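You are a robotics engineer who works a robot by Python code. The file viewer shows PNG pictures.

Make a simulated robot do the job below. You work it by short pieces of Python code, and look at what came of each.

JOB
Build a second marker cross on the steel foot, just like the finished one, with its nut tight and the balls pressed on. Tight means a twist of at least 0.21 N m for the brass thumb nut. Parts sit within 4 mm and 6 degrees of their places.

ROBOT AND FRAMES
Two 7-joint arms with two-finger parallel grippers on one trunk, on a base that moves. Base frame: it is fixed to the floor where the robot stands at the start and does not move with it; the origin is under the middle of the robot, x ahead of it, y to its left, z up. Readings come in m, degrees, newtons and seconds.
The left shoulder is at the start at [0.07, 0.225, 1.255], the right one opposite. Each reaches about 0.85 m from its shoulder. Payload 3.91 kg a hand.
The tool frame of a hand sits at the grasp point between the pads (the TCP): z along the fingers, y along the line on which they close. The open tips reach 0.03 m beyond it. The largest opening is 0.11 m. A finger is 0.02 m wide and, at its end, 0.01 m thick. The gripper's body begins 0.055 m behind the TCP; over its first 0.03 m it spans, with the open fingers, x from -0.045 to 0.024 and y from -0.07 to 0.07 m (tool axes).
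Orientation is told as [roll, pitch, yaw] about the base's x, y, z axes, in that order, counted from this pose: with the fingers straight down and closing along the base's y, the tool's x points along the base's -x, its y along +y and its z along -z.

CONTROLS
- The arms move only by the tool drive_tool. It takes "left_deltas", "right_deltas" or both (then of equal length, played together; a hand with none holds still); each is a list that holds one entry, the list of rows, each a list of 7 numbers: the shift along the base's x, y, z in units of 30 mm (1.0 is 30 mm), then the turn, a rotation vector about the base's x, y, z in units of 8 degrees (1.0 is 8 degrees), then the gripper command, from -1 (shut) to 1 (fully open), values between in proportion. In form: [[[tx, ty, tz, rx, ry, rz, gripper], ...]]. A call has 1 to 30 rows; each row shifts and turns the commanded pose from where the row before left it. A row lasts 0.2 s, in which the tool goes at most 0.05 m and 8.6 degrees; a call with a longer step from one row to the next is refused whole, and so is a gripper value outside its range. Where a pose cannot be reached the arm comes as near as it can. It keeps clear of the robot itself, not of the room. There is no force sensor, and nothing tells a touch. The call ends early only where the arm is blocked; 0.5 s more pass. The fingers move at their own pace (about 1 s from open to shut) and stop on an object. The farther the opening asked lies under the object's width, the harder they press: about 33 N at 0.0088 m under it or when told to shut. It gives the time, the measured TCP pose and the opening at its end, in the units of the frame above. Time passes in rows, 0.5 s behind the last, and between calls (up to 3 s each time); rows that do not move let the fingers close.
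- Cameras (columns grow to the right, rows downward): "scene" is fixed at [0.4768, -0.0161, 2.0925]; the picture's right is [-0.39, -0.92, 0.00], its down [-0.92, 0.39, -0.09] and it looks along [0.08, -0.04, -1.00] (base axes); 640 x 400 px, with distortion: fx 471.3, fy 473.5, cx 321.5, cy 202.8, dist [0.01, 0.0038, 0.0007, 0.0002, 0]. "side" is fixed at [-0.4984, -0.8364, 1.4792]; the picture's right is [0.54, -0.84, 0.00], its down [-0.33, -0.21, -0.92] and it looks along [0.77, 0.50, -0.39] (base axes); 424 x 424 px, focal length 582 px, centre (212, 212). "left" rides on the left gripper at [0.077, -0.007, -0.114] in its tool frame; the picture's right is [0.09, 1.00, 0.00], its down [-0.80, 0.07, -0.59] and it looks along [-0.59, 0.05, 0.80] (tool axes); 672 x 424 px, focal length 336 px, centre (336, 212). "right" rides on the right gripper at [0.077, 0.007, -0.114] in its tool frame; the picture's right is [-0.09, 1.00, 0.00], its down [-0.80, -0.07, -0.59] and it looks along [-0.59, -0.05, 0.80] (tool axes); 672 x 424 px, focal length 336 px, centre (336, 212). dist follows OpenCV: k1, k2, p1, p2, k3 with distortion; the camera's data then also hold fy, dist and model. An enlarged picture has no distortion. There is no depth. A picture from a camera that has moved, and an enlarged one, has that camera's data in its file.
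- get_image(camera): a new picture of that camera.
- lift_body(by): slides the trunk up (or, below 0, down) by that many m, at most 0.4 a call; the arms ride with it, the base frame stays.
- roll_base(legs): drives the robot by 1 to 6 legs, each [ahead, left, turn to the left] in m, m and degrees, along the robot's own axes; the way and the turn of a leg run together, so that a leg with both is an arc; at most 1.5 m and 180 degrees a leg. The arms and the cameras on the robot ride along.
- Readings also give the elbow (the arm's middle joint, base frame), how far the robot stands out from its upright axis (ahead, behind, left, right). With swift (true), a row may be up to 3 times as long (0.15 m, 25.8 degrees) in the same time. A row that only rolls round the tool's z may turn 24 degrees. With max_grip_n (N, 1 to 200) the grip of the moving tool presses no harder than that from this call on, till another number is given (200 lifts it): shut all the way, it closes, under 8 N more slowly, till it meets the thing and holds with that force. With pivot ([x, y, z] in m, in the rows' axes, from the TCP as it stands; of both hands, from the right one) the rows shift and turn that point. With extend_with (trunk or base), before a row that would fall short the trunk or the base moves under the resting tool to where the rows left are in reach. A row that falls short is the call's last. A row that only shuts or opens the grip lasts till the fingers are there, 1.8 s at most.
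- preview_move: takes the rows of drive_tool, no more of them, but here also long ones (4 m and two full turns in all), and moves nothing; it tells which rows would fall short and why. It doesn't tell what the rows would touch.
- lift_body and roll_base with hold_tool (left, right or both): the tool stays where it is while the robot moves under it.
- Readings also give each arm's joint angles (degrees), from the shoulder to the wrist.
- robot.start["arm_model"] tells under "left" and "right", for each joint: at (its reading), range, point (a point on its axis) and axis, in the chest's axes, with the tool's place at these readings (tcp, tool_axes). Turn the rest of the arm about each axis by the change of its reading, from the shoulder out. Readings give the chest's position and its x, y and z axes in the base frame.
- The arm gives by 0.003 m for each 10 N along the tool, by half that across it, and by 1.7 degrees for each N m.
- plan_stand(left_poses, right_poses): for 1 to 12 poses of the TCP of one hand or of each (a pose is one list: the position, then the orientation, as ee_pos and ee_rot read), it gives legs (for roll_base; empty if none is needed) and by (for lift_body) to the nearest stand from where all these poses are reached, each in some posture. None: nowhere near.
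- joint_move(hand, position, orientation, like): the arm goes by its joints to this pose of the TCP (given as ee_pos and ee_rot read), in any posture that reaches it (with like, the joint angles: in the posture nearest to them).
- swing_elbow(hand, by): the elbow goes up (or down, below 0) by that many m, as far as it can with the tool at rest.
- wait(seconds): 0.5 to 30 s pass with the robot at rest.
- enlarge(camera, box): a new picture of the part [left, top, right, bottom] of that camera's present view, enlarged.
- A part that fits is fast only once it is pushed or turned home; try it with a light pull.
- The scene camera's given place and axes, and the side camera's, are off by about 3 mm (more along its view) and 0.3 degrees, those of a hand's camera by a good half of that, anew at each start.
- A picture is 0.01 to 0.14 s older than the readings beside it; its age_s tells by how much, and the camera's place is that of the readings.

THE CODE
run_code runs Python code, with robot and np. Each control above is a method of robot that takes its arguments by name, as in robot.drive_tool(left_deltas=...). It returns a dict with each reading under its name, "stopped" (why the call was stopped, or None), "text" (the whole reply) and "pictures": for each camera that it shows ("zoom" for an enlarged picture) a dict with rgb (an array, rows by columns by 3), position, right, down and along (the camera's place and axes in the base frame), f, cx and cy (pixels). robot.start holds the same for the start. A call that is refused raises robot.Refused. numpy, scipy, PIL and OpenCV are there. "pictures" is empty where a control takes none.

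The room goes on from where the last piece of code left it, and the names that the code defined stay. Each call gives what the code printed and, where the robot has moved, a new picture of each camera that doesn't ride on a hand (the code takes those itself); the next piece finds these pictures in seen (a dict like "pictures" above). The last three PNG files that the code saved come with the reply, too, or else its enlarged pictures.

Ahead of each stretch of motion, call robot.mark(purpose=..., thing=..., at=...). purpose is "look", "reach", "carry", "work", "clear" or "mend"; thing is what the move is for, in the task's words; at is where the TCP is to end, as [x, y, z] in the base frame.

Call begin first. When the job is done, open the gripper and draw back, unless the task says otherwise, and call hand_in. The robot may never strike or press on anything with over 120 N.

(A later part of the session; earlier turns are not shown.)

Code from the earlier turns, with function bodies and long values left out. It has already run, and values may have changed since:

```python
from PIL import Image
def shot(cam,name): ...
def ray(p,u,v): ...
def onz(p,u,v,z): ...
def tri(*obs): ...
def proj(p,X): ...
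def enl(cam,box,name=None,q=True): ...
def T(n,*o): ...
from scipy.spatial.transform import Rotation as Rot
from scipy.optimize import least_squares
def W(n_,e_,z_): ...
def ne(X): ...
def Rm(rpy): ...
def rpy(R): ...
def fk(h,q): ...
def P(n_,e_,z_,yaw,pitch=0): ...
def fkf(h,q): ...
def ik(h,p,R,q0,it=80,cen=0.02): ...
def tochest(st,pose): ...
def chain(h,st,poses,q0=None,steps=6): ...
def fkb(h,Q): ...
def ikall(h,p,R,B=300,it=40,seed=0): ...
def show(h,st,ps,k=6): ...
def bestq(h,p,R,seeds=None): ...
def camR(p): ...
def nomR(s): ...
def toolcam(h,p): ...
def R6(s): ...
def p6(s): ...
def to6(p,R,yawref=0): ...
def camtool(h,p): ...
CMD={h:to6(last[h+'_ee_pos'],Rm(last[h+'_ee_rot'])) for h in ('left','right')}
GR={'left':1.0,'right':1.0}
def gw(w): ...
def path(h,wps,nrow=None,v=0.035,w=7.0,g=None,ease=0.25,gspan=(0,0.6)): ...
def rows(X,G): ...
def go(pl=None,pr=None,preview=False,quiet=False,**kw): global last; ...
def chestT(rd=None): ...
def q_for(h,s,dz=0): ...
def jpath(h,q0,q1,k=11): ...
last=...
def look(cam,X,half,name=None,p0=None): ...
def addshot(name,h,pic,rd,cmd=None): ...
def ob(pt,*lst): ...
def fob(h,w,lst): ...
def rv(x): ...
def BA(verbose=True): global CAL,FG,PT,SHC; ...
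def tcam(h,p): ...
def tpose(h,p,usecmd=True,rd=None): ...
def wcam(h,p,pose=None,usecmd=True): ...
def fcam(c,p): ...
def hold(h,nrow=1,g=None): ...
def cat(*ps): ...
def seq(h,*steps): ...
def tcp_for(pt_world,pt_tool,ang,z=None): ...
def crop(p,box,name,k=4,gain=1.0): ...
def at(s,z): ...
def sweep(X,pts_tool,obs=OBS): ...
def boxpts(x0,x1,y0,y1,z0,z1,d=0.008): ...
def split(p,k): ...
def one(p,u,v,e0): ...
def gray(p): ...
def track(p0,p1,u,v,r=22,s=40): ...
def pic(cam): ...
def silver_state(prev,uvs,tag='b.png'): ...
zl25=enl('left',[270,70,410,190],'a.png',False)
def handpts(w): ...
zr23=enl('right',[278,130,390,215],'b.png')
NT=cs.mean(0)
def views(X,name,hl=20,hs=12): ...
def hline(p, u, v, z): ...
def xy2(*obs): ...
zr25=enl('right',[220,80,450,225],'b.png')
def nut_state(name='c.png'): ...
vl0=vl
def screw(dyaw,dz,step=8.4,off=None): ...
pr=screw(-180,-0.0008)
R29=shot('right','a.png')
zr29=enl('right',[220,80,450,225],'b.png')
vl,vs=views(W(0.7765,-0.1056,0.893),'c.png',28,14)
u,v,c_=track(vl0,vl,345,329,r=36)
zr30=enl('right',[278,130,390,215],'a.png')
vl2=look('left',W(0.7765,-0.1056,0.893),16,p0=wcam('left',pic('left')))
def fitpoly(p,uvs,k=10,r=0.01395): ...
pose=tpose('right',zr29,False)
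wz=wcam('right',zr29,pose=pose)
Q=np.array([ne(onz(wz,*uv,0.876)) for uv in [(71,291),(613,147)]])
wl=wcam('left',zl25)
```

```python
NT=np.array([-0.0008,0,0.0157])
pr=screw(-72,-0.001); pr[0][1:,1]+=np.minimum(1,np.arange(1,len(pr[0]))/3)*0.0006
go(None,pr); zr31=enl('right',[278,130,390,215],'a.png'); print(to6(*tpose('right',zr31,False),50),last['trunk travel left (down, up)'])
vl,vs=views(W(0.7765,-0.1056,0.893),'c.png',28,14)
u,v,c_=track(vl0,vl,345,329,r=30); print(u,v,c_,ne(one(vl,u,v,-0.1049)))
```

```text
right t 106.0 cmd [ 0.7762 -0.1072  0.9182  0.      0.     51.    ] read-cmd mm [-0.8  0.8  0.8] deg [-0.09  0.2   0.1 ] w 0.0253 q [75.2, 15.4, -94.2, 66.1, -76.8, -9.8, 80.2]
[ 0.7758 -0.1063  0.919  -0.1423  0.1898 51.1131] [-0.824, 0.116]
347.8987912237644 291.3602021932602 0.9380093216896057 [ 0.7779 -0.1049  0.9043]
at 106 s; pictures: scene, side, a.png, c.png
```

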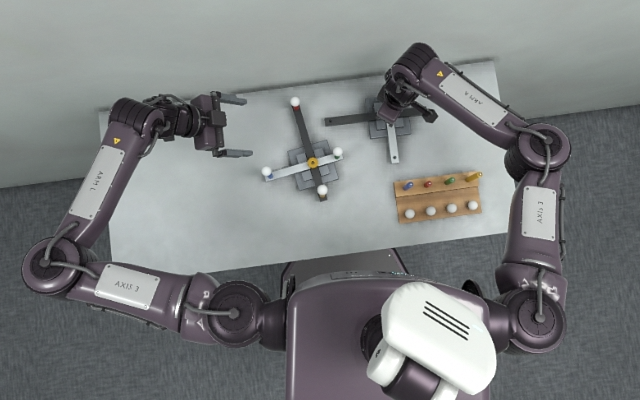

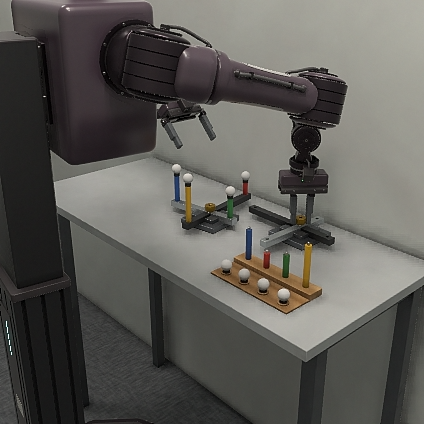

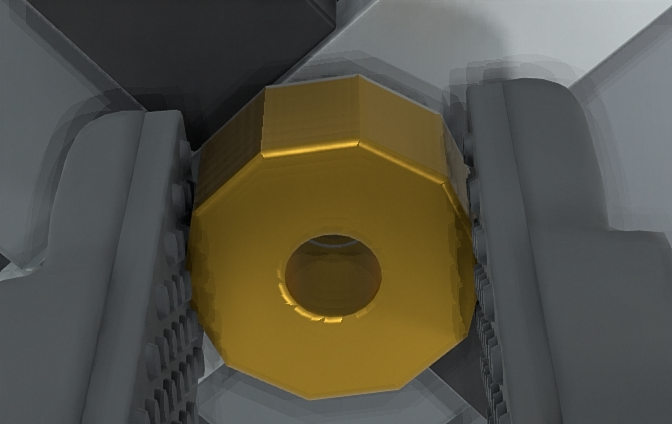

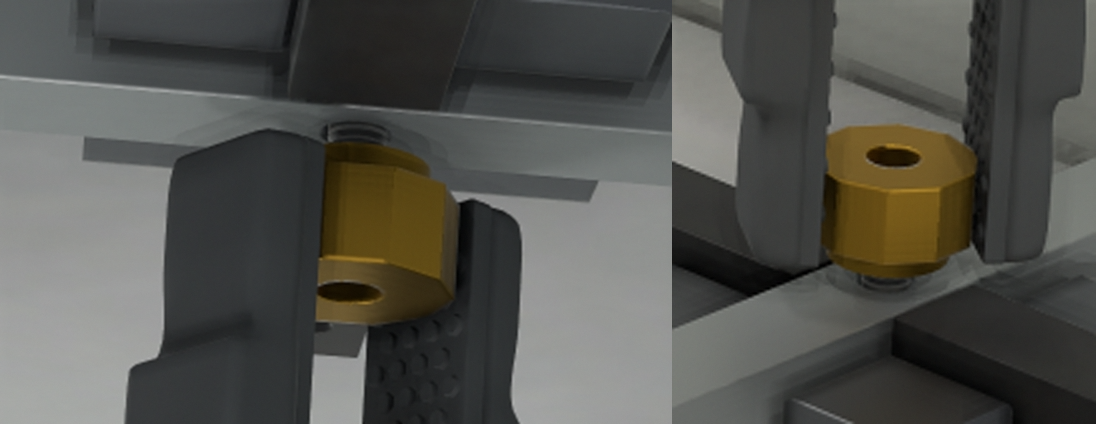

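```python
def nutz(name='c.png'):
    global vl,vs
    vl,vs=views(W(0.7765,-0.1056,0.893),name,28,14)
    u,v,c_=track(vs_ref,vs,221.5,156,r=34,s=70); z1=ne(one(vs,u,v,-0.1049))
    o,d=ray(vs,u,v); ax=W(0.7781,-0.1049,0); k=((ax-o)[:2]@d[:2])/(d[:2]@d[:2]); zs=(o+k*d)[2]
    u2,v2,c2=track(vl0,vl,345,329,r=30,s=90)
    print('nut top z: side %.4f (%.2f)  left %.4f (%.2f)'%(zs,c_,one(vl,u2,v2,-0.1049)[2],c2),'tool',to6(*tpose('right',pic('right'),False),CMD['right'][5]))
vs_ref=vs; nutz()
go(None,seq('right',lambda:path('right',[CMD['right']+[0,0,-0.0025,0,0,0]],nrow=3),lambda:hold('right',1)))
nutz()
```

```text
nut top z: side 0.9026 (1.00)  left 0.9043 (0.94) tool [ 0.7758 -0.1063  0.919  -0.1423  0.1898 51.1131]
right t 106.9 cmd [ 0.7762 -0.1072  0.9157  0.      0.     51.    ] read-cmd mm [-0.8  0.8  3.3] deg [-0.16  0.13  0.1 ] w 0.0253 q [75.2, 15.3, -94.2, 65.8, -76.8, -9.8, 80.1]
nut top z: side 0.9026 (1.00)  left 0.9042 (0.93) tool [ 0.7757 -0.1063  0.919  -0.2135  0.1211 51.1107]
at 107 s; pictures: scene, side, c.png
```

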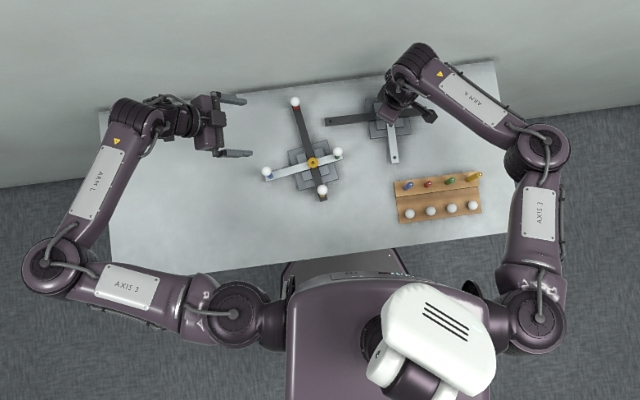

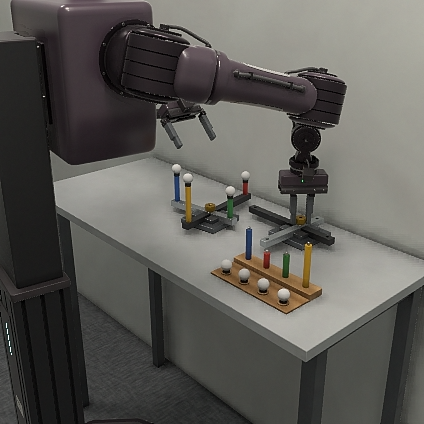

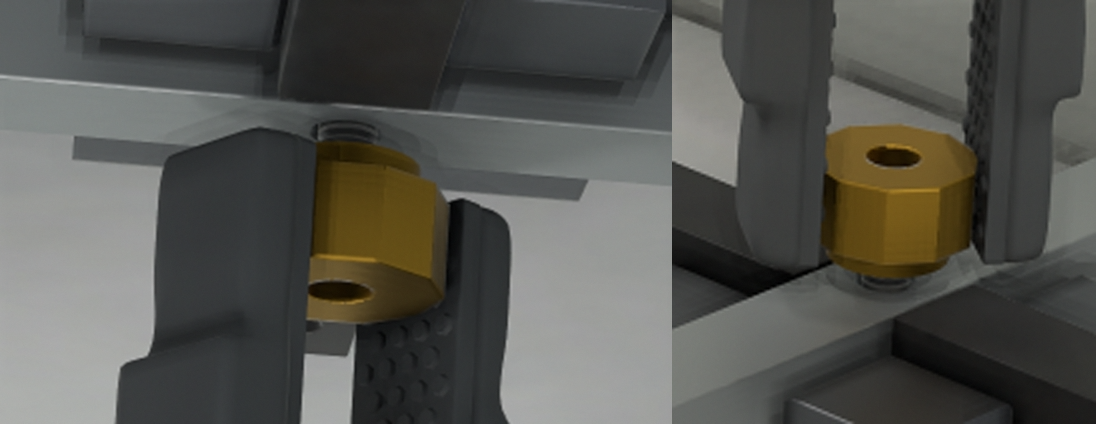

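```python
pr=screw(-81,0.0008); go(None,pr,preview=True); go(None,pr); print([l for l in last['text'].split('\n') if 'allow' in l]); nutz(); zr32=enl('right',[278,130,390,215],'a.png')
```

```text
right_deltas 11 max step 0.00013845475117459647 8.100000000000014
every row is in reach
right t 109.5 cmd [  0.776   -0.1062   0.9165   0.       0.     -30.    ] read-cmd mm [-0.   0.6  1.5] deg [-0.12  0.19  0.1 ] w 0.0255 q [71.6, 15.4, -87.6, 64.8, -79.9, -15.0, 158.9]
["right joints allow a turn about the tool's z of: [10.0, -360.0]"]
nut top z: side 0.9048 (0.73)  left 0.9086 (0.70) tool [  0.7757  -0.1053   0.9183  -0.1395   0.226  -29.9739]
at 109 s; pictures: scene, side, c.png, a.png
```

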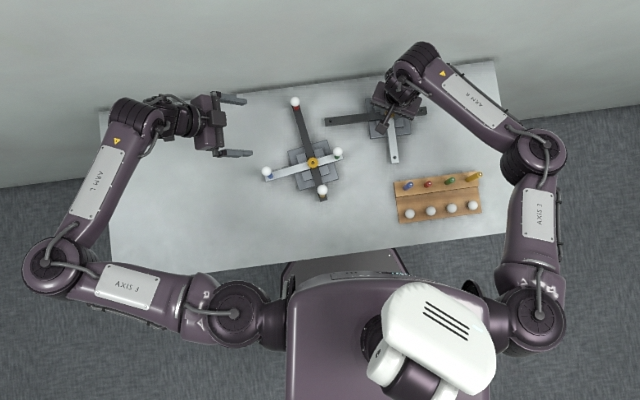

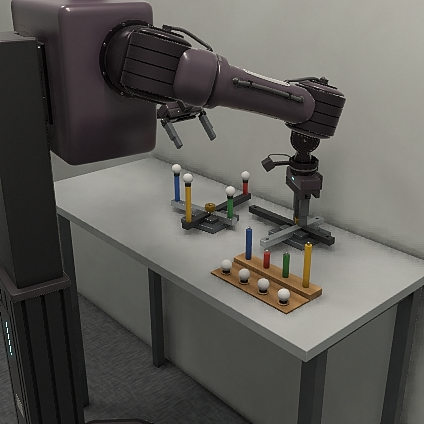

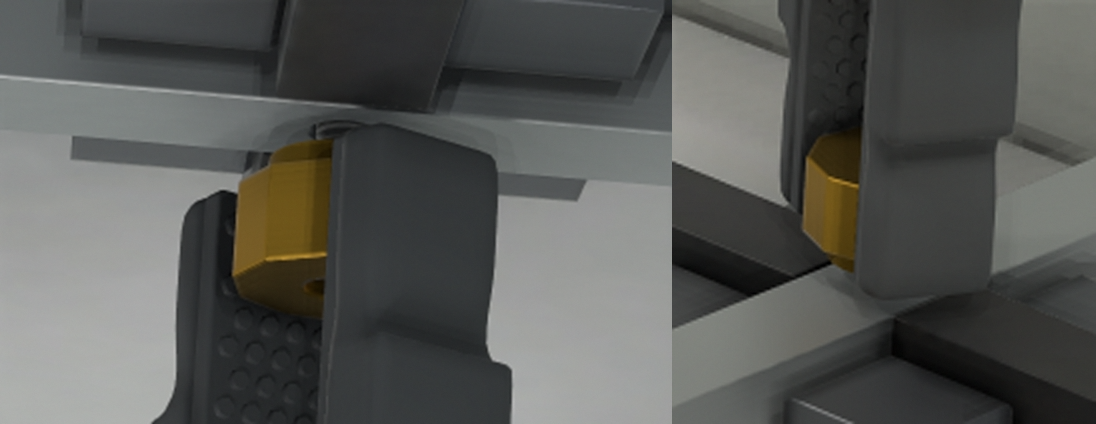

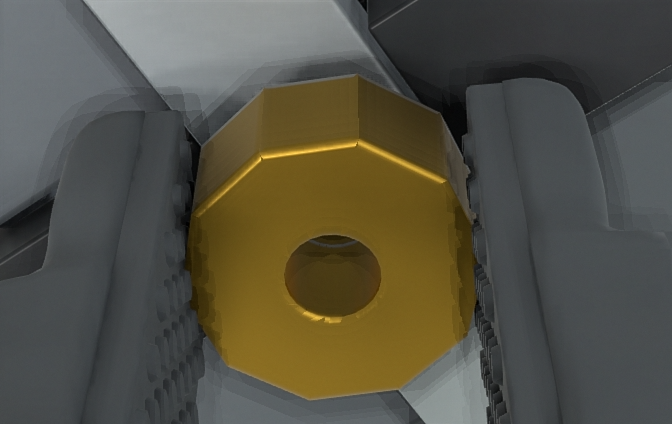

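```python
print(fitpoly(tcam('right',zr32),[(261,156),(359,141),(447,181),(477,257),(465,336),(400,390),(309,400),(228,365),(189,295),(196,217)]))
AXC=np.array([0.7768,-0.1064])
def roll(h,dy,step=22):
    k=int(np.ceil(abs(dy)/step))+1; vel=np.ones(k); vel[0]=vel[-1]=0.5; u=np.r_[0,np.cumsum(vel)/vel.sum()]
    X=np.tile(CMD[h],(k+1,1)); X[:,5]+=dy*u; return X,np.full(k,GR[h])
def rows(X,G):
    out=[]
    for a,b,g in zip(X[:-1],X[1:],G):
        r_=np.r_[(p6(b)-p6(a))/0.03,np.degrees(Rot.from_matrix(R6(b)@R6(a).T).as_rotvec())/8,g]; r_[np.abs(r_)<1e-9]=0
        out.append([float(x) for x in r_])
    return out
robot.mark(purpose='work',thing='brass thumb nut',at=list(W(*AXC,0.9175)))
pr=seq('right',lambda:hold('right',1,gw(0.037)),lambda:path('right',[[*AXC,0.9175,0,0,-24]],nrow=1),lambda:roll('right',303.6),lambda:hold('right',1))
go(None,pr,preview=True); go(None,pr); zr33=enl('right',[278,130,390,215],'a.png'); nutz()
```

```text
(array([-0.0039, -0.0003,  0.0192]), array([ 0.2, -2.2]), np.float64(14.6), np.float64(5.3))
right_deltas 18 max step 0.00127997485194657 21.685714285714333
every row is in reach
right t 113.8 cmd [  0.7768  -0.1064   0.9175   0.       0.     279.6   ] read-cmd mm [0.4 0.6 0.7] deg [-0.12  0.08 -0.  ] w 0.0374 q [92.6, 9.2, -126.5, 72.4, -55.8, 12.7, -132.2]
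nut top z: side 0.9013 (0.71)  left 0.9034 (0.98) tool [  0.7771  -0.1054   0.9181  -0.1163   0.0471 279.6251]
at 114 s; pictures: scene, side, a.png, c.png
```

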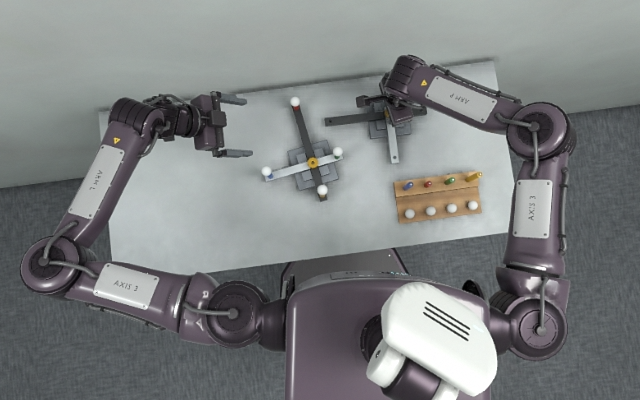

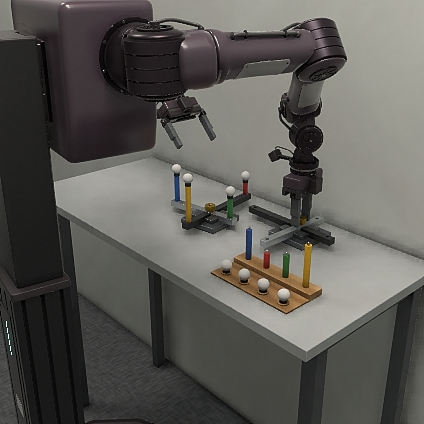

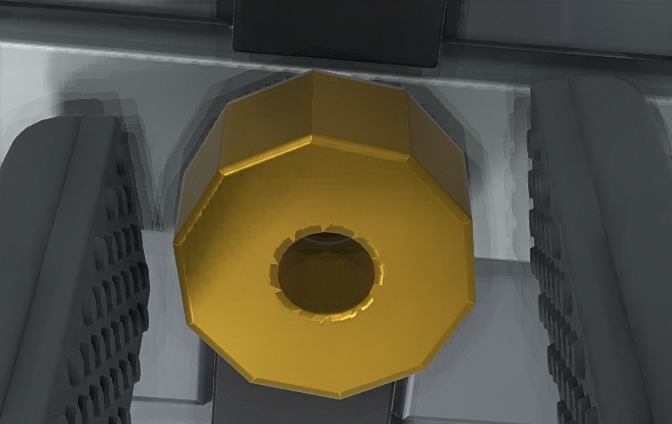

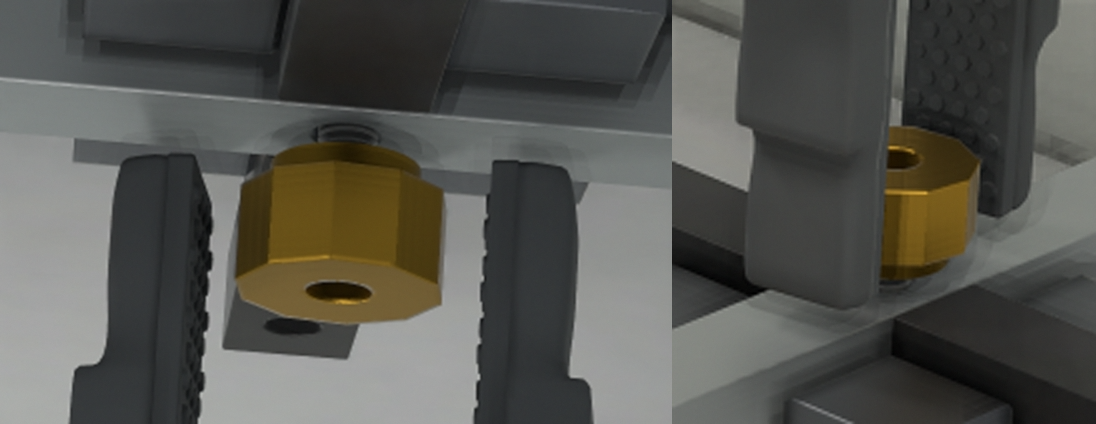

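```python
def nutrel(name='c.png'):
    global vl,vs
    vl,vs=views(W(0.7765,-0.1056,0.893),name,28,14)
    a_=track(vl_ref,vl,338,290.5,r=32,s=70); b_=track(vl_ref,vl,577,196,r=25,s=50); c_=track(vl_ref,vl,75,159,r=25,s=50)
    za=one(vl,*a_[:2],-0.1049)[2]; zb=(one(vl,*b_[:2],-0.14)[2]+one(vl,*c_[:2],-0.14)[2])/2
    print('nut top - ref %.2f mm'%((za-zb)*1000),np.round([a_,b_,c_],1).tolist())
vl_ref=vl; nutrel()
pr=seq('right',lambda:hold('right',1,-1),lambda:path('right',[CMD['right']+[-0.0003,0,-0.0012,0,0,-4]],nrow=1),lambda:roll('right',-311.6,step=16))
go(None,pr,preview=True); go(None,pr); print([l for l in last['text'].split('\n') if 'allow' in l or 'trunk' in l]); zr34=enl('right',[278,130,390,215],'a.png'); nutrel()
```

```text
nut top - ref 27.87 mm [[338.0, 290.5, 1.0], [577.0, 196.0, 1.0], [75.0, 159.0, 1.0]]
right_deltas 23 max step 0.001236931687685263 15.580000000000043
every row is in reach
right t 119.2 cmd [  0.7765  -0.1064   0.9163   0.       0.     -36.    ] read-cmd mm [-1.1  0.7 -0.3] deg [-0.24  0.18  0.1 ] w 0.0253 q [72.1, 15.4, -88.6, 64.9, -79.4, -14.3, 165.2]
["right joints allow a turn about the tool's z of: [10.0, -360.0]", 'trunk travel left (down, up): [-0.824, 0.116]']
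nut top - ref 34.49 mm [[408.0, 319.0, 0.6], [537.5, 147.7, 0.8], [73.0, 156.1, 1.0]]
at 119 s; pictures: scene, side, a.png, c.png
```

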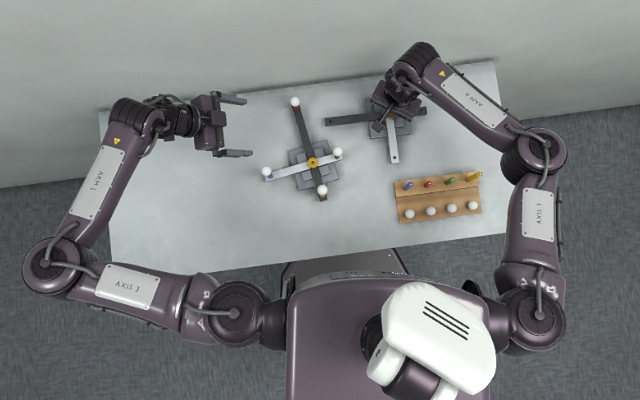

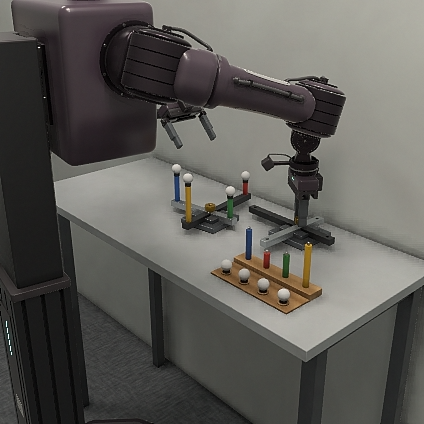

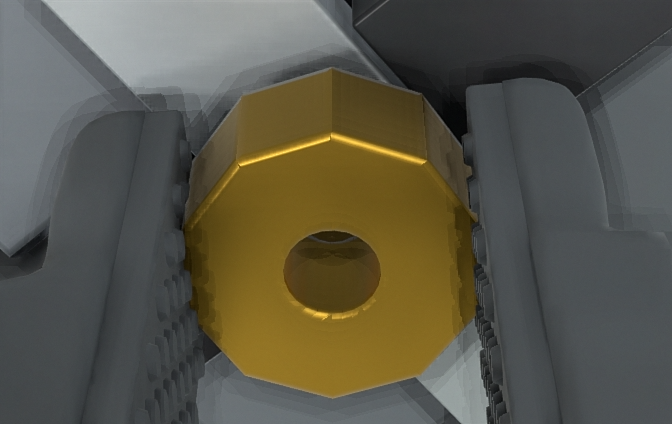

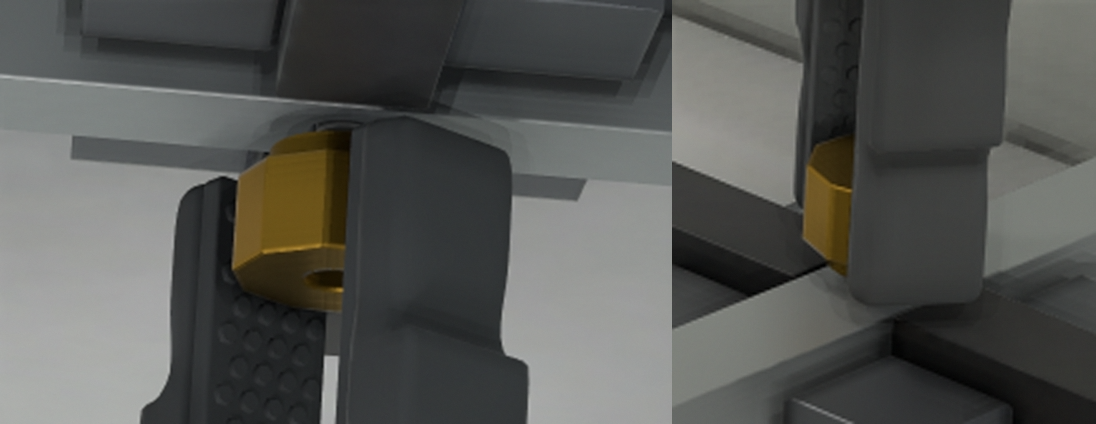

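```python
def back(z,yaw=288):
    return seq('right',lambda:hold('right',1,gw(0.037)),lambda:path('right',[[*AXC,z,0,0,CMD['right'][5]+4]],nrow=1),lambda:roll('right',yaw-CMD['right'][5]))
def stroke(dy=-324,dz=-0.0013,step=16):
    return seq('right',lambda:hold('right',1,-1),lambda:path('right',[CMD['right']+[0,0,dz,0,0,-4]],nrow=1),lambda:roll('right',dy+4,step=step))
AXC=np.array([0.7766,-0.1064])
def nutrel(name='c.png'):
    global vl,vs
    vl,vs=views(W(0.7765,-0.1056,0.893),name,28,14)
    a_=track(vl_ref,vl,338,290.5,r=32,s=70); c_=track(vl_ref,vl,75,159,r=25,s=30)
    za=one(vl,*a_[:2],-0.1049)[2]; zb=one(vl,*c_[:2],-0.14)[2]
    print('nut top - ref %.2f mm'%((za-zb)*1000),np.round([a_,c_],1).tolist())
print((one(vl_ref,338,290.5,-0.1049)[2]-one(vl_ref,75,159,-0.14)[2])*1000)
go(None,back(0.9162,283)); nutrel()
go(None,stroke(-319)); zr35=enl('right',[278,130,390,215],'a.png')
go(None,back(0.9149)); nutrel(); zr36=enl('right',[278,130,390,215],'b.png')
```

```text
27.635725421125358
right t 123.4 cmd [  0.7766  -0.1064   0.9162   0.       0.     283.    ] read-cmd mm [0.8 1.4 0.4] deg [-0.12  0.07  0.3 ] w 0.0369 q [94.8, 8.3, -129.5, 73.7, -53.4, 14.7, -133.4]
nut top - ref 26.50 mm [[335.4, 280.4, 1.0], [71.8, 157.1, 1.0]]
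right t 128.9 cmd [  0.7766  -0.1064   0.9149   0.       0.     -36.    ] read-cmd mm [-1.   0.6  1.5] deg [-0.   0.   0.1] w 0.0256 q [70.4, 15.6, -86.1, 64.6, -80.1, -16.5, 164.1]
right t 133.4 cmd [  0.7766  -0.1064   0.9149   0.       0.     288.    ] read-cmd mm [ 0.9 -0.2  0.7] deg [0.1  0.03 0.1 ] w 0.0372 q [93.8, 8.7, -128.4, 72.9, -54.1, 13.9, -139.3]
nut top - ref 25.42 mm [[335.6, 273.7, 1.0], [71.7, 158.3, 1.0]]
at 133 s; pictures: scene, side, a.png, c.png, b.png
```

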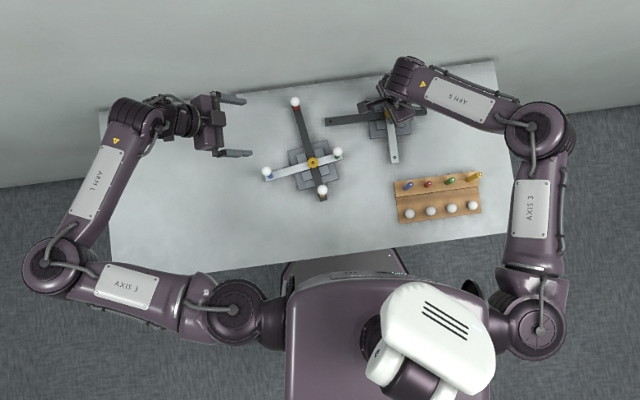

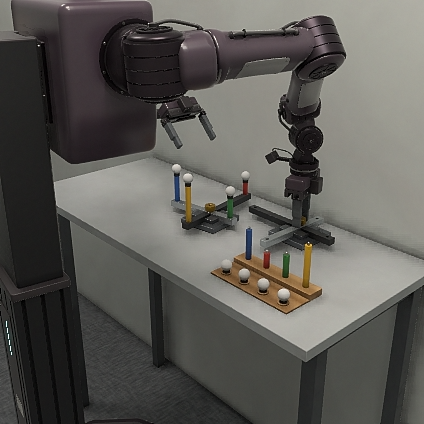

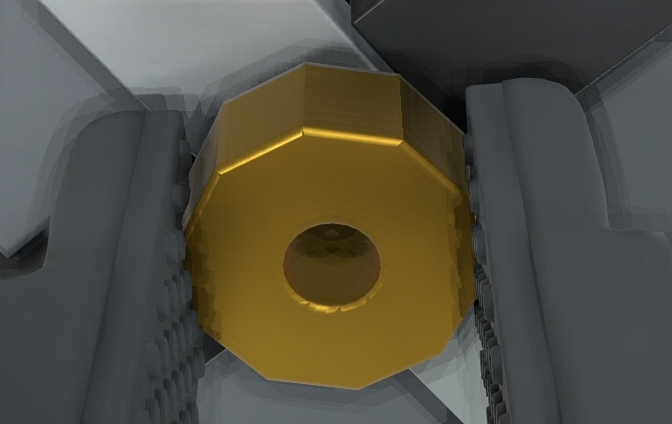

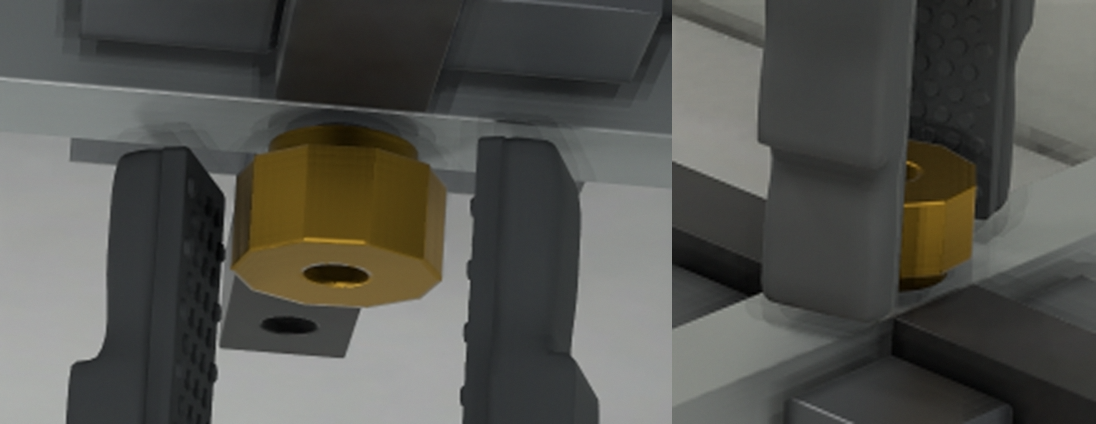

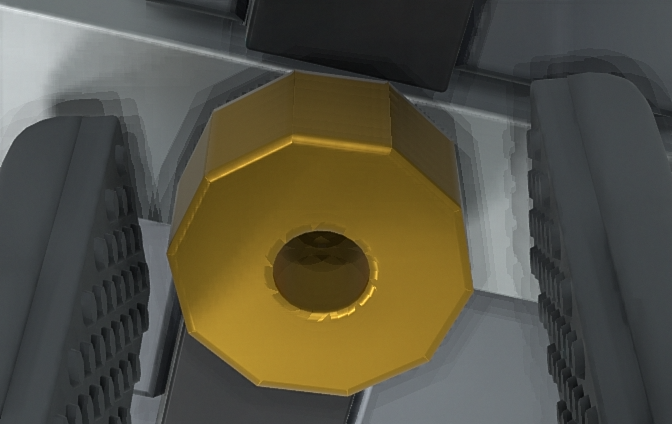

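```python
go(None,stroke(-324,-0.0011)); zr35=enl('right',[278,130,390,215],'a.png')
go(None,back(0.9138,279)); nutrel()
go(None,stroke(-315,-0.0011)); zr37=enl('right',[278,130,390,215],'b.png'); nutrel()
```

```text
right t 138.8 cmd [  0.7766  -0.1064   0.9138   0.       0.     -36.    ] read-cmd mm [-1.1  0.8  0.8] deg [-0.08  0.06  0.  ] w 0.0253 q [72.4, 15.5, -89.4, 65.1, -78.8, -13.8, 165.5]
right t 143.3 cmd [  0.7766  -0.1064   0.9138   0.       0.     279.    ] read-cmd mm [-0.6  0.8  0.7] deg [-0.11  0.08  0.2 ] w 0.0374 q [93.9, 8.5, -128.7, 72.9, -54.1, 14.1, -130.3]
nut top - ref 24.37 mm [[335.3, 262.3, 1.0], [70.8, 155.0, 1.0]]
right t 148.7 cmd [  0.7766  -0.1064   0.9127   0.       0.     -36.    ] read-cmd mm [-1.3  0.1  1.4] deg [-0.2 -0.1 -0.2] w 0.0252 q [72.7, 15.4, -90.3, 65.0, -78.2, -13.2, 165.8]
nut top - ref 27.86 mm [[408.0, 295.1, 0.6], [72.2, 156.2, 1.0]]
at 149 s; pictures: scene, side, a.png, b.png, c.png
```

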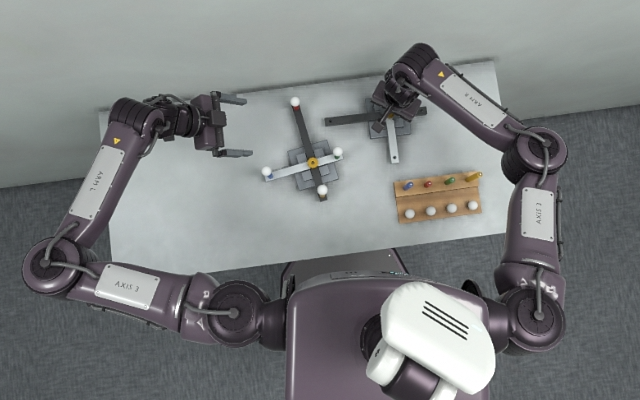

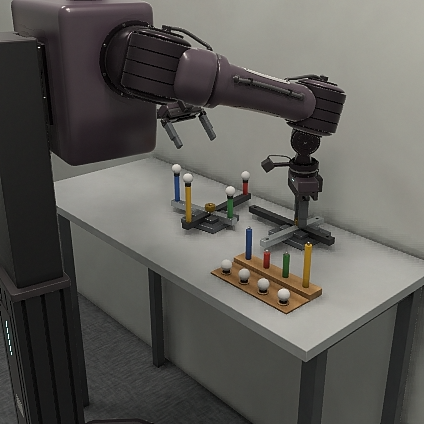

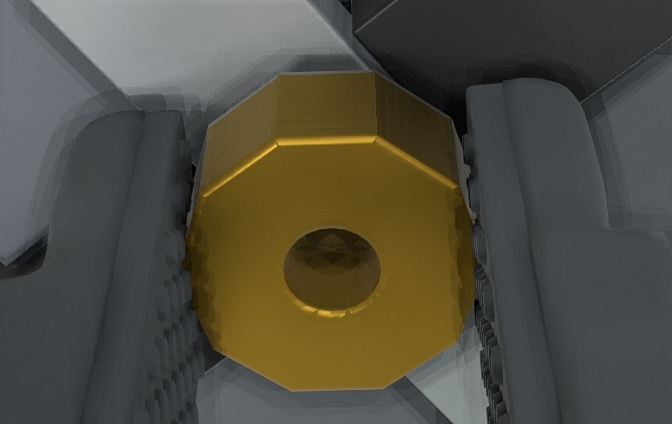

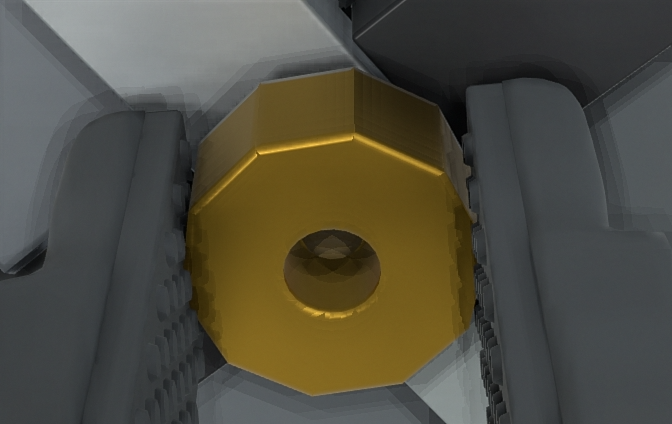

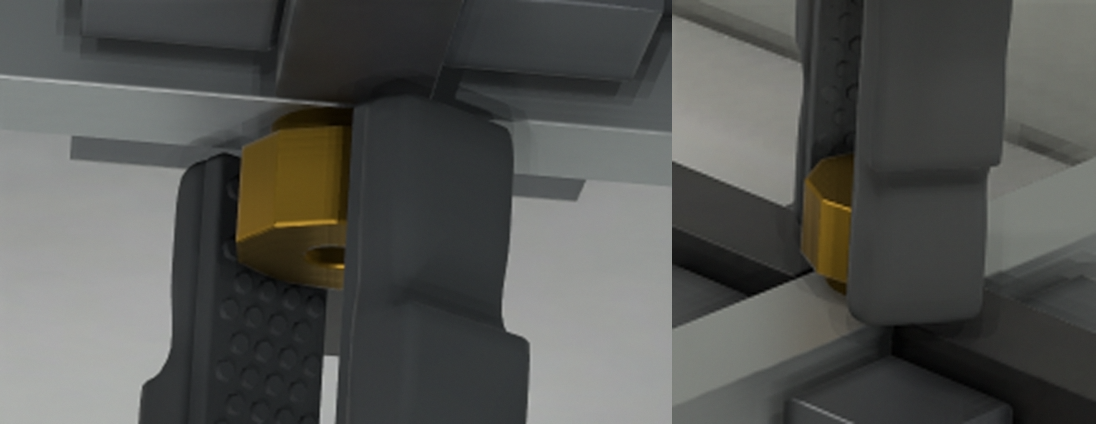

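```python
go(None,back(0.9127,279)); nutrel()
wl=wcam('left',pic('left'))
p1=look('left',W(0.7765,-0.1056,0.888),14,p0=wl); p2=look('left',PT['refnut']-[0,0,0.008],20,p0=wl)
Image.fromarray(np.vstack([p1['rgb'],p2['rgb']])).save('a.png')
zr38=enl('right',[200,40,470,210],'b.png')
```

```text
right t 153.3 cmd [  0.7766  -0.1064   0.9127   0.       0.     279.    ] read-cmd mm [-1.2  0.3  1.1] deg [-0.  0.  0.] w 0.0373 q [93.1, 9.1, -127.2, 72.7, -55.2, 13.1, -131.0]
nut top - ref 23.27 mm [[335.4, 254.3, 1.0], [70.5, 154.9, 1.0]]
at 153 s; pictures: scene, side, c.png, a.png, b.png
```

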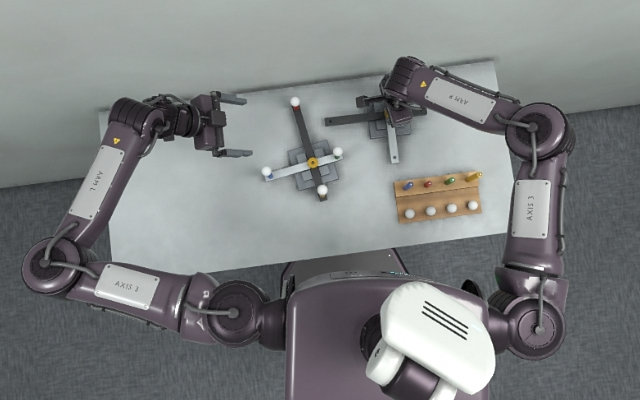

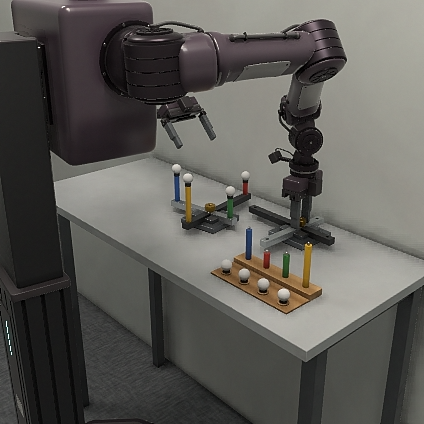

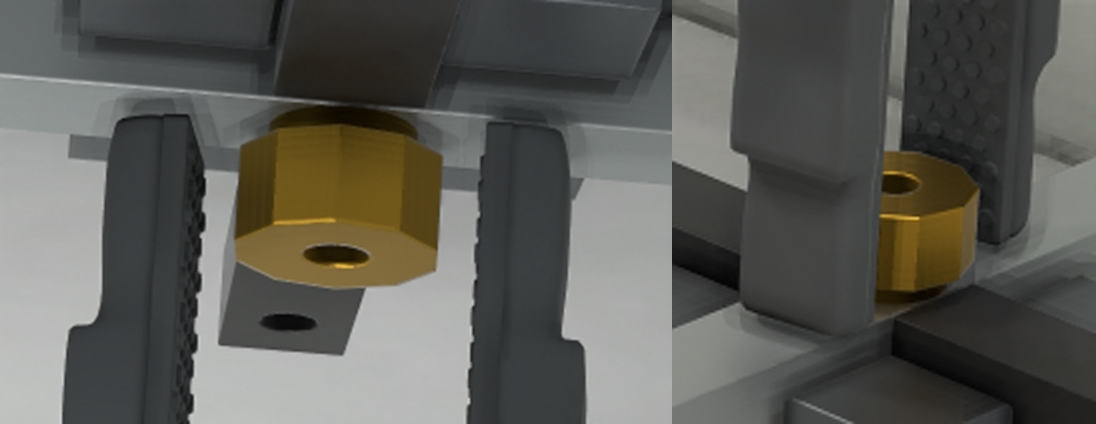

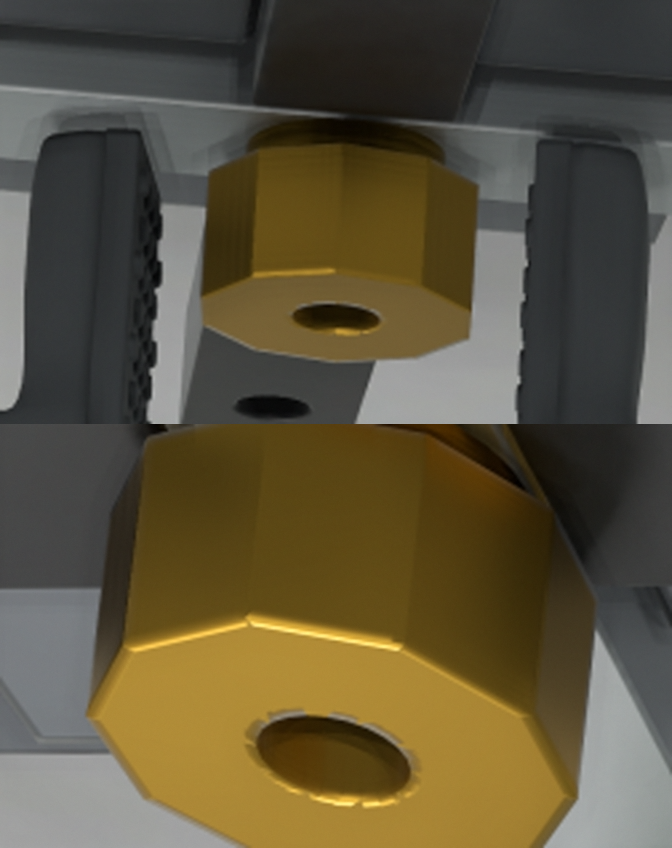

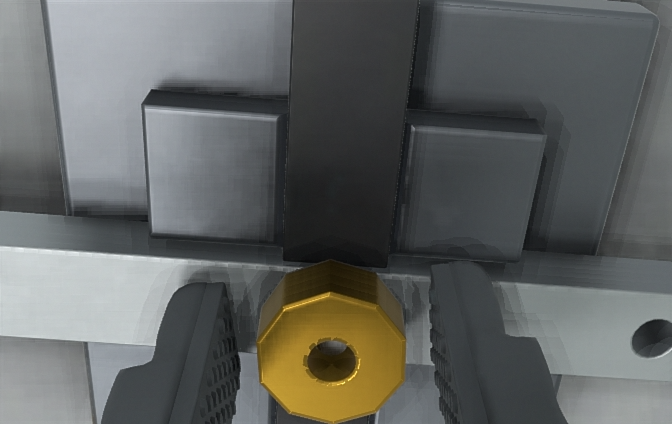

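```python
def twist(dy,step=9,**kw):
    go(None,roll('right',dy,step=step),quiet=True,**kw)
    p=enl('right',[278,130,390,215]); s=to6(*tpose('right',p,False),CMD['right'][5])
    print('yaw cmd %.1f lag %.2f w %.4f dpos'%(CMD['right'][5],s[5]-CMD['right'][5],last['right_gripper_width']),((s-CMD['right'])[:3]*1000).round(1),last['stopped'])
    return p,s[5]-CMD['right'][5]
go(None,hold('right',1,-1),max_grip_n=20); ims=[enl('right',[278,130,390,215])['rgb']]; w0=last['right_gripper_width']
for k in range(3):
    p,lag=twist(-40); ims.append(p['rgb'])
    if lag>0.4 or last['right_gripper_width']>w0+0.0004: break
while len(ims)<4: ims.append(ims[0]*0)
Image.fromarray(np.vstack([np.hstack(ims[:2]),np.hstack(ims[2:])])).save('a.png')
```

```text
right t 154.5 cmd [  0.7766  -0.1064   0.9127   0.       0.     279.    ] read-cmd mm [-1.   0.1  1.5] deg [-0.11  0.08 -0.  ] w 0.0255 q [93.1, 8.9, -127.3, 72.5, -55.3, 13.3, -131.1]
yaw cmd 239.0 lag 0.14 w 0.0255 dpos [-1.2  0.4  1.5] None
yaw cmd 199.0 lag -0.12 w 0.0267 dpos [-0.8  0.9  2.1] None
at 158 s; pictures: scene, side, a.png
```

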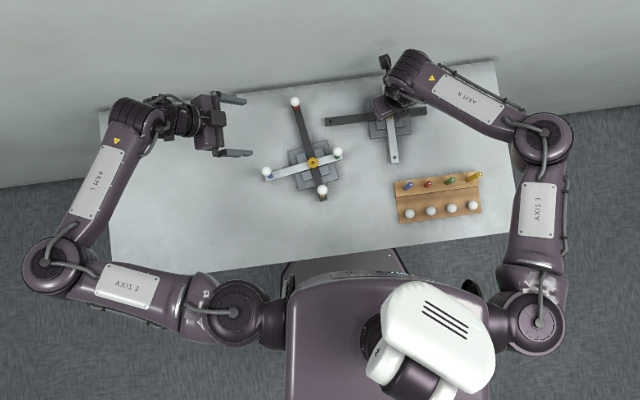

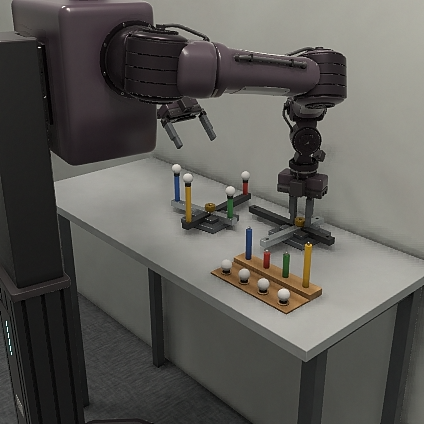

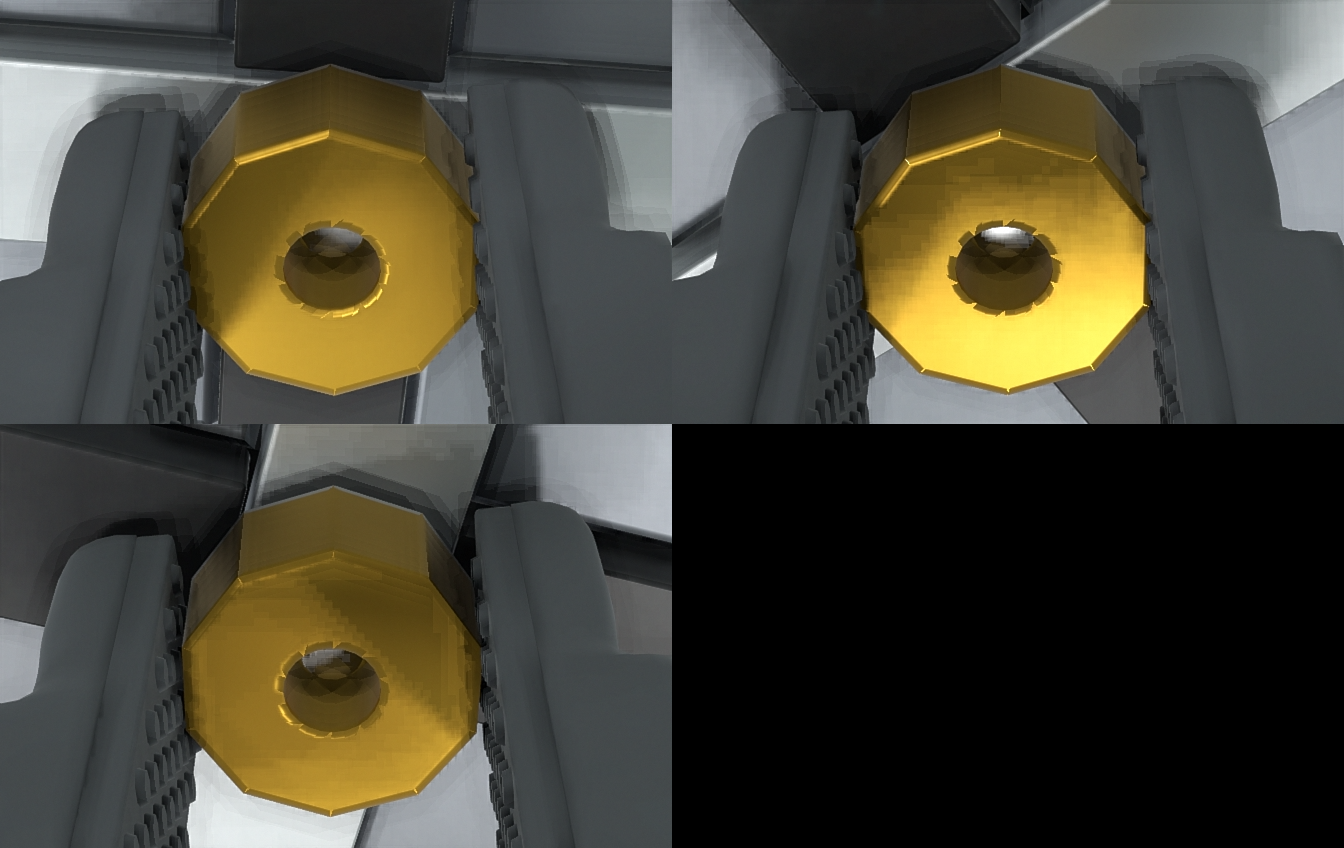

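```python
go(None,hold('right',1,-1),max_grip_n=200,quiet=True); ims=[]; wide=[]
for dy in (-10,-5,-4):
    p,lag=twist(dy,step=5); ims.append(p['rgb']); wide.append(enl('right',[170,0,500,208]))
ims.append(wide[-1]['rgb'])
Image.fromarray(np.vstack([np.hstack(ims[:2]),np.hstack(ims[2:])])).save('a.png')
```

```text
yaw cmd 189.0 lag 0.51 w 0.0257 dpos [-0.9  0.7  2.4] None
yaw cmd 184.0 lag 0.73 w 0.0257 dpos [-0.7  0.4  2.1] None
yaw cmd 180.0 lag 0.71 w 0.0258 dpos [-0.9  0.9  2.2] None
at 161 s; pictures: scene, side, a.png
```

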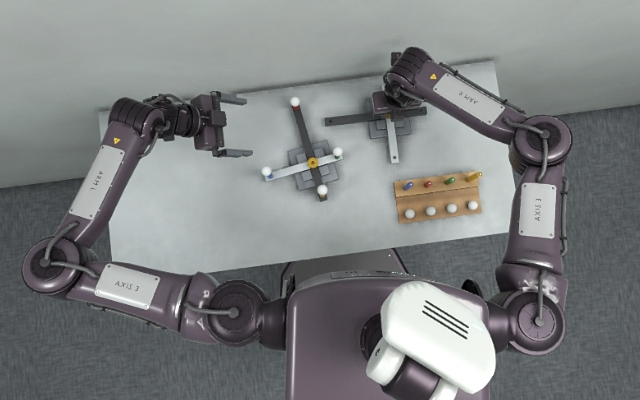

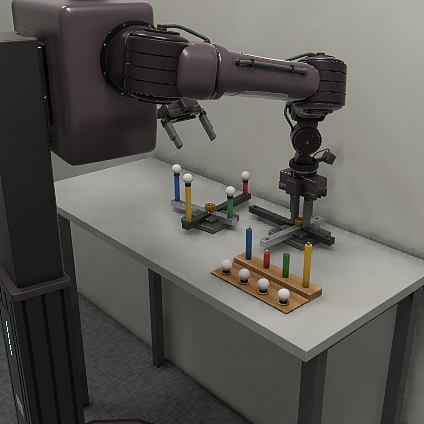

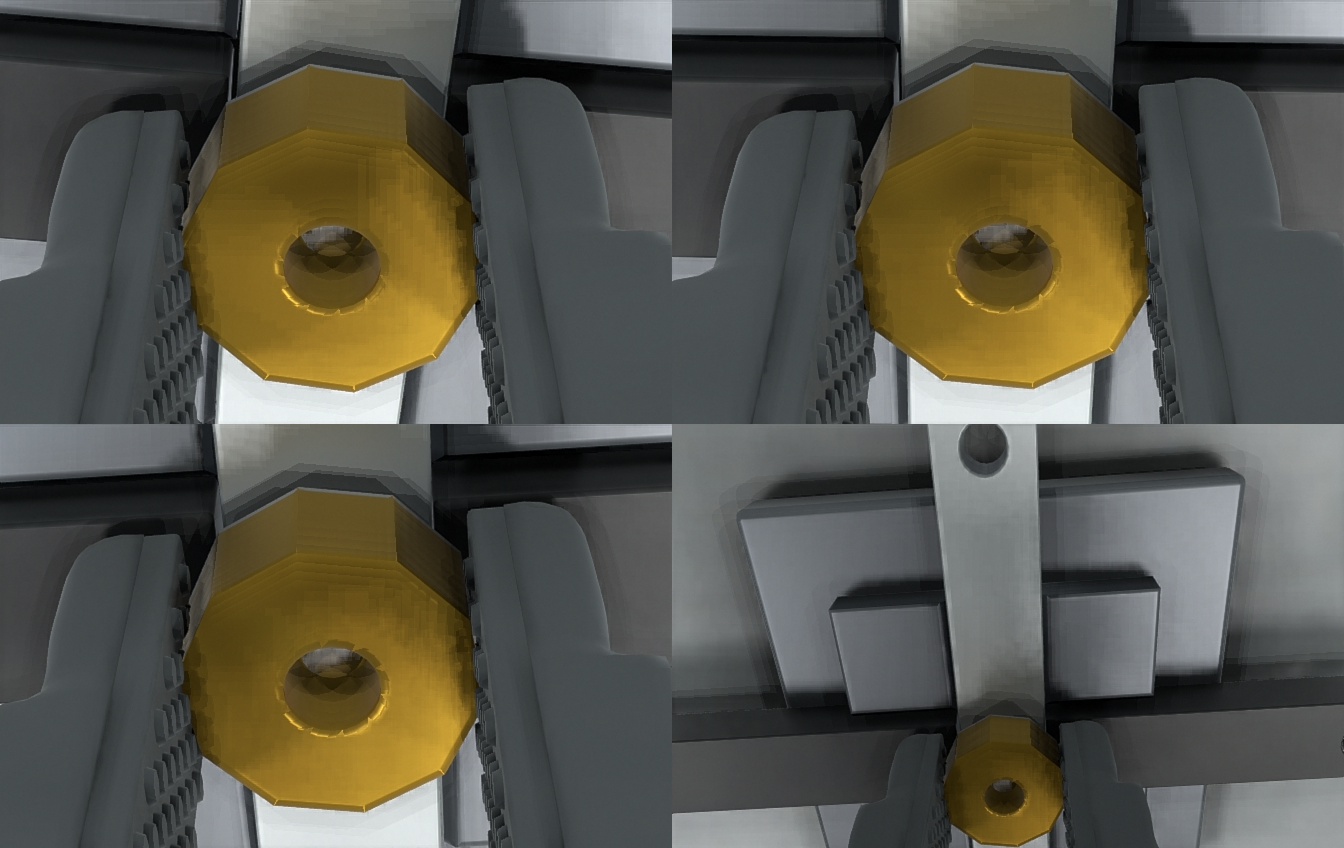

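```python
pa_=wide[-1]
robot.mark(purpose='clear',thing='brass thumb nut',at=list(p6(CMD['right'])))
go(None,seq('right',lambda:hold('right',1,gw(0.037)),lambda:hold('right',1)))
pb_=enl('right',[170,0,500,208],'a.png'); s=to6(*tpose('right',pb_,False),180); print(s)
ta,tb=tcam('right',pa_),tcam('right',pb_)
pts=[((68,93),0.0495),((571,58),0.0495),((161,186),0.0385),((486,165),0.0385),((181,288),0.0385),((481,270),0.0385)]
A=np.array([onz(ta,*uv,z) for uv,z in pts]); tr=[track(pa_,pb_,*uv,r=16,s=20) for uv,z in pts]; print(np.round(tr,2))
def f(x): return np.concatenate([proj(tb,rv([0,0,x[0]])@P_+x[1:])-np.array(t_[:2]) for P_,t_ in zip(A,tr)])
so=least_squares(f,np.zeros(4),x_scale=[1e-2,1e-3,1e-3,1e-3]); print('spring-back deg',np.degrees(so.x[0]),'-> N m',np.degrees(so.x[0])/1.7,so.x[1:],np.abs(so.fun).max())
nutrel()
```

```text
right t 161.5 cmd [  0.7766  -0.1064   0.9127   0.       0.     180.    ] read-cmd mm [-0.5  1.   1.7] deg [-0.2  0.2  0.1] w 0.0363 q [81.2, 14.1, -105.6, 67.7, -70.6, -1.4, -44.3]
[  0.776   -0.1059   0.9149  -0.1967   0.2944 180.074 ]
[[ 65.53  98.34   0.99]
 [566.68  54.97   1.  ]
 [158.93 189.6    1.  ]
 [482.88 163.39   1.  ]
 [180.59 290.71   1.  ]
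 [479.56 268.4    1.  ]]
spring-back deg -0.8781218016865723 -> N m -0.516542236286219 [-0.0002 -0.0001  0.0002] 0.1331647870719621
nut top - ref 25.97 mm [[361.4, 272.6, 0.7], [76.2, 153.2, 1.0]]
at 162 s; pictures: scene, side, a.png, c.png
```

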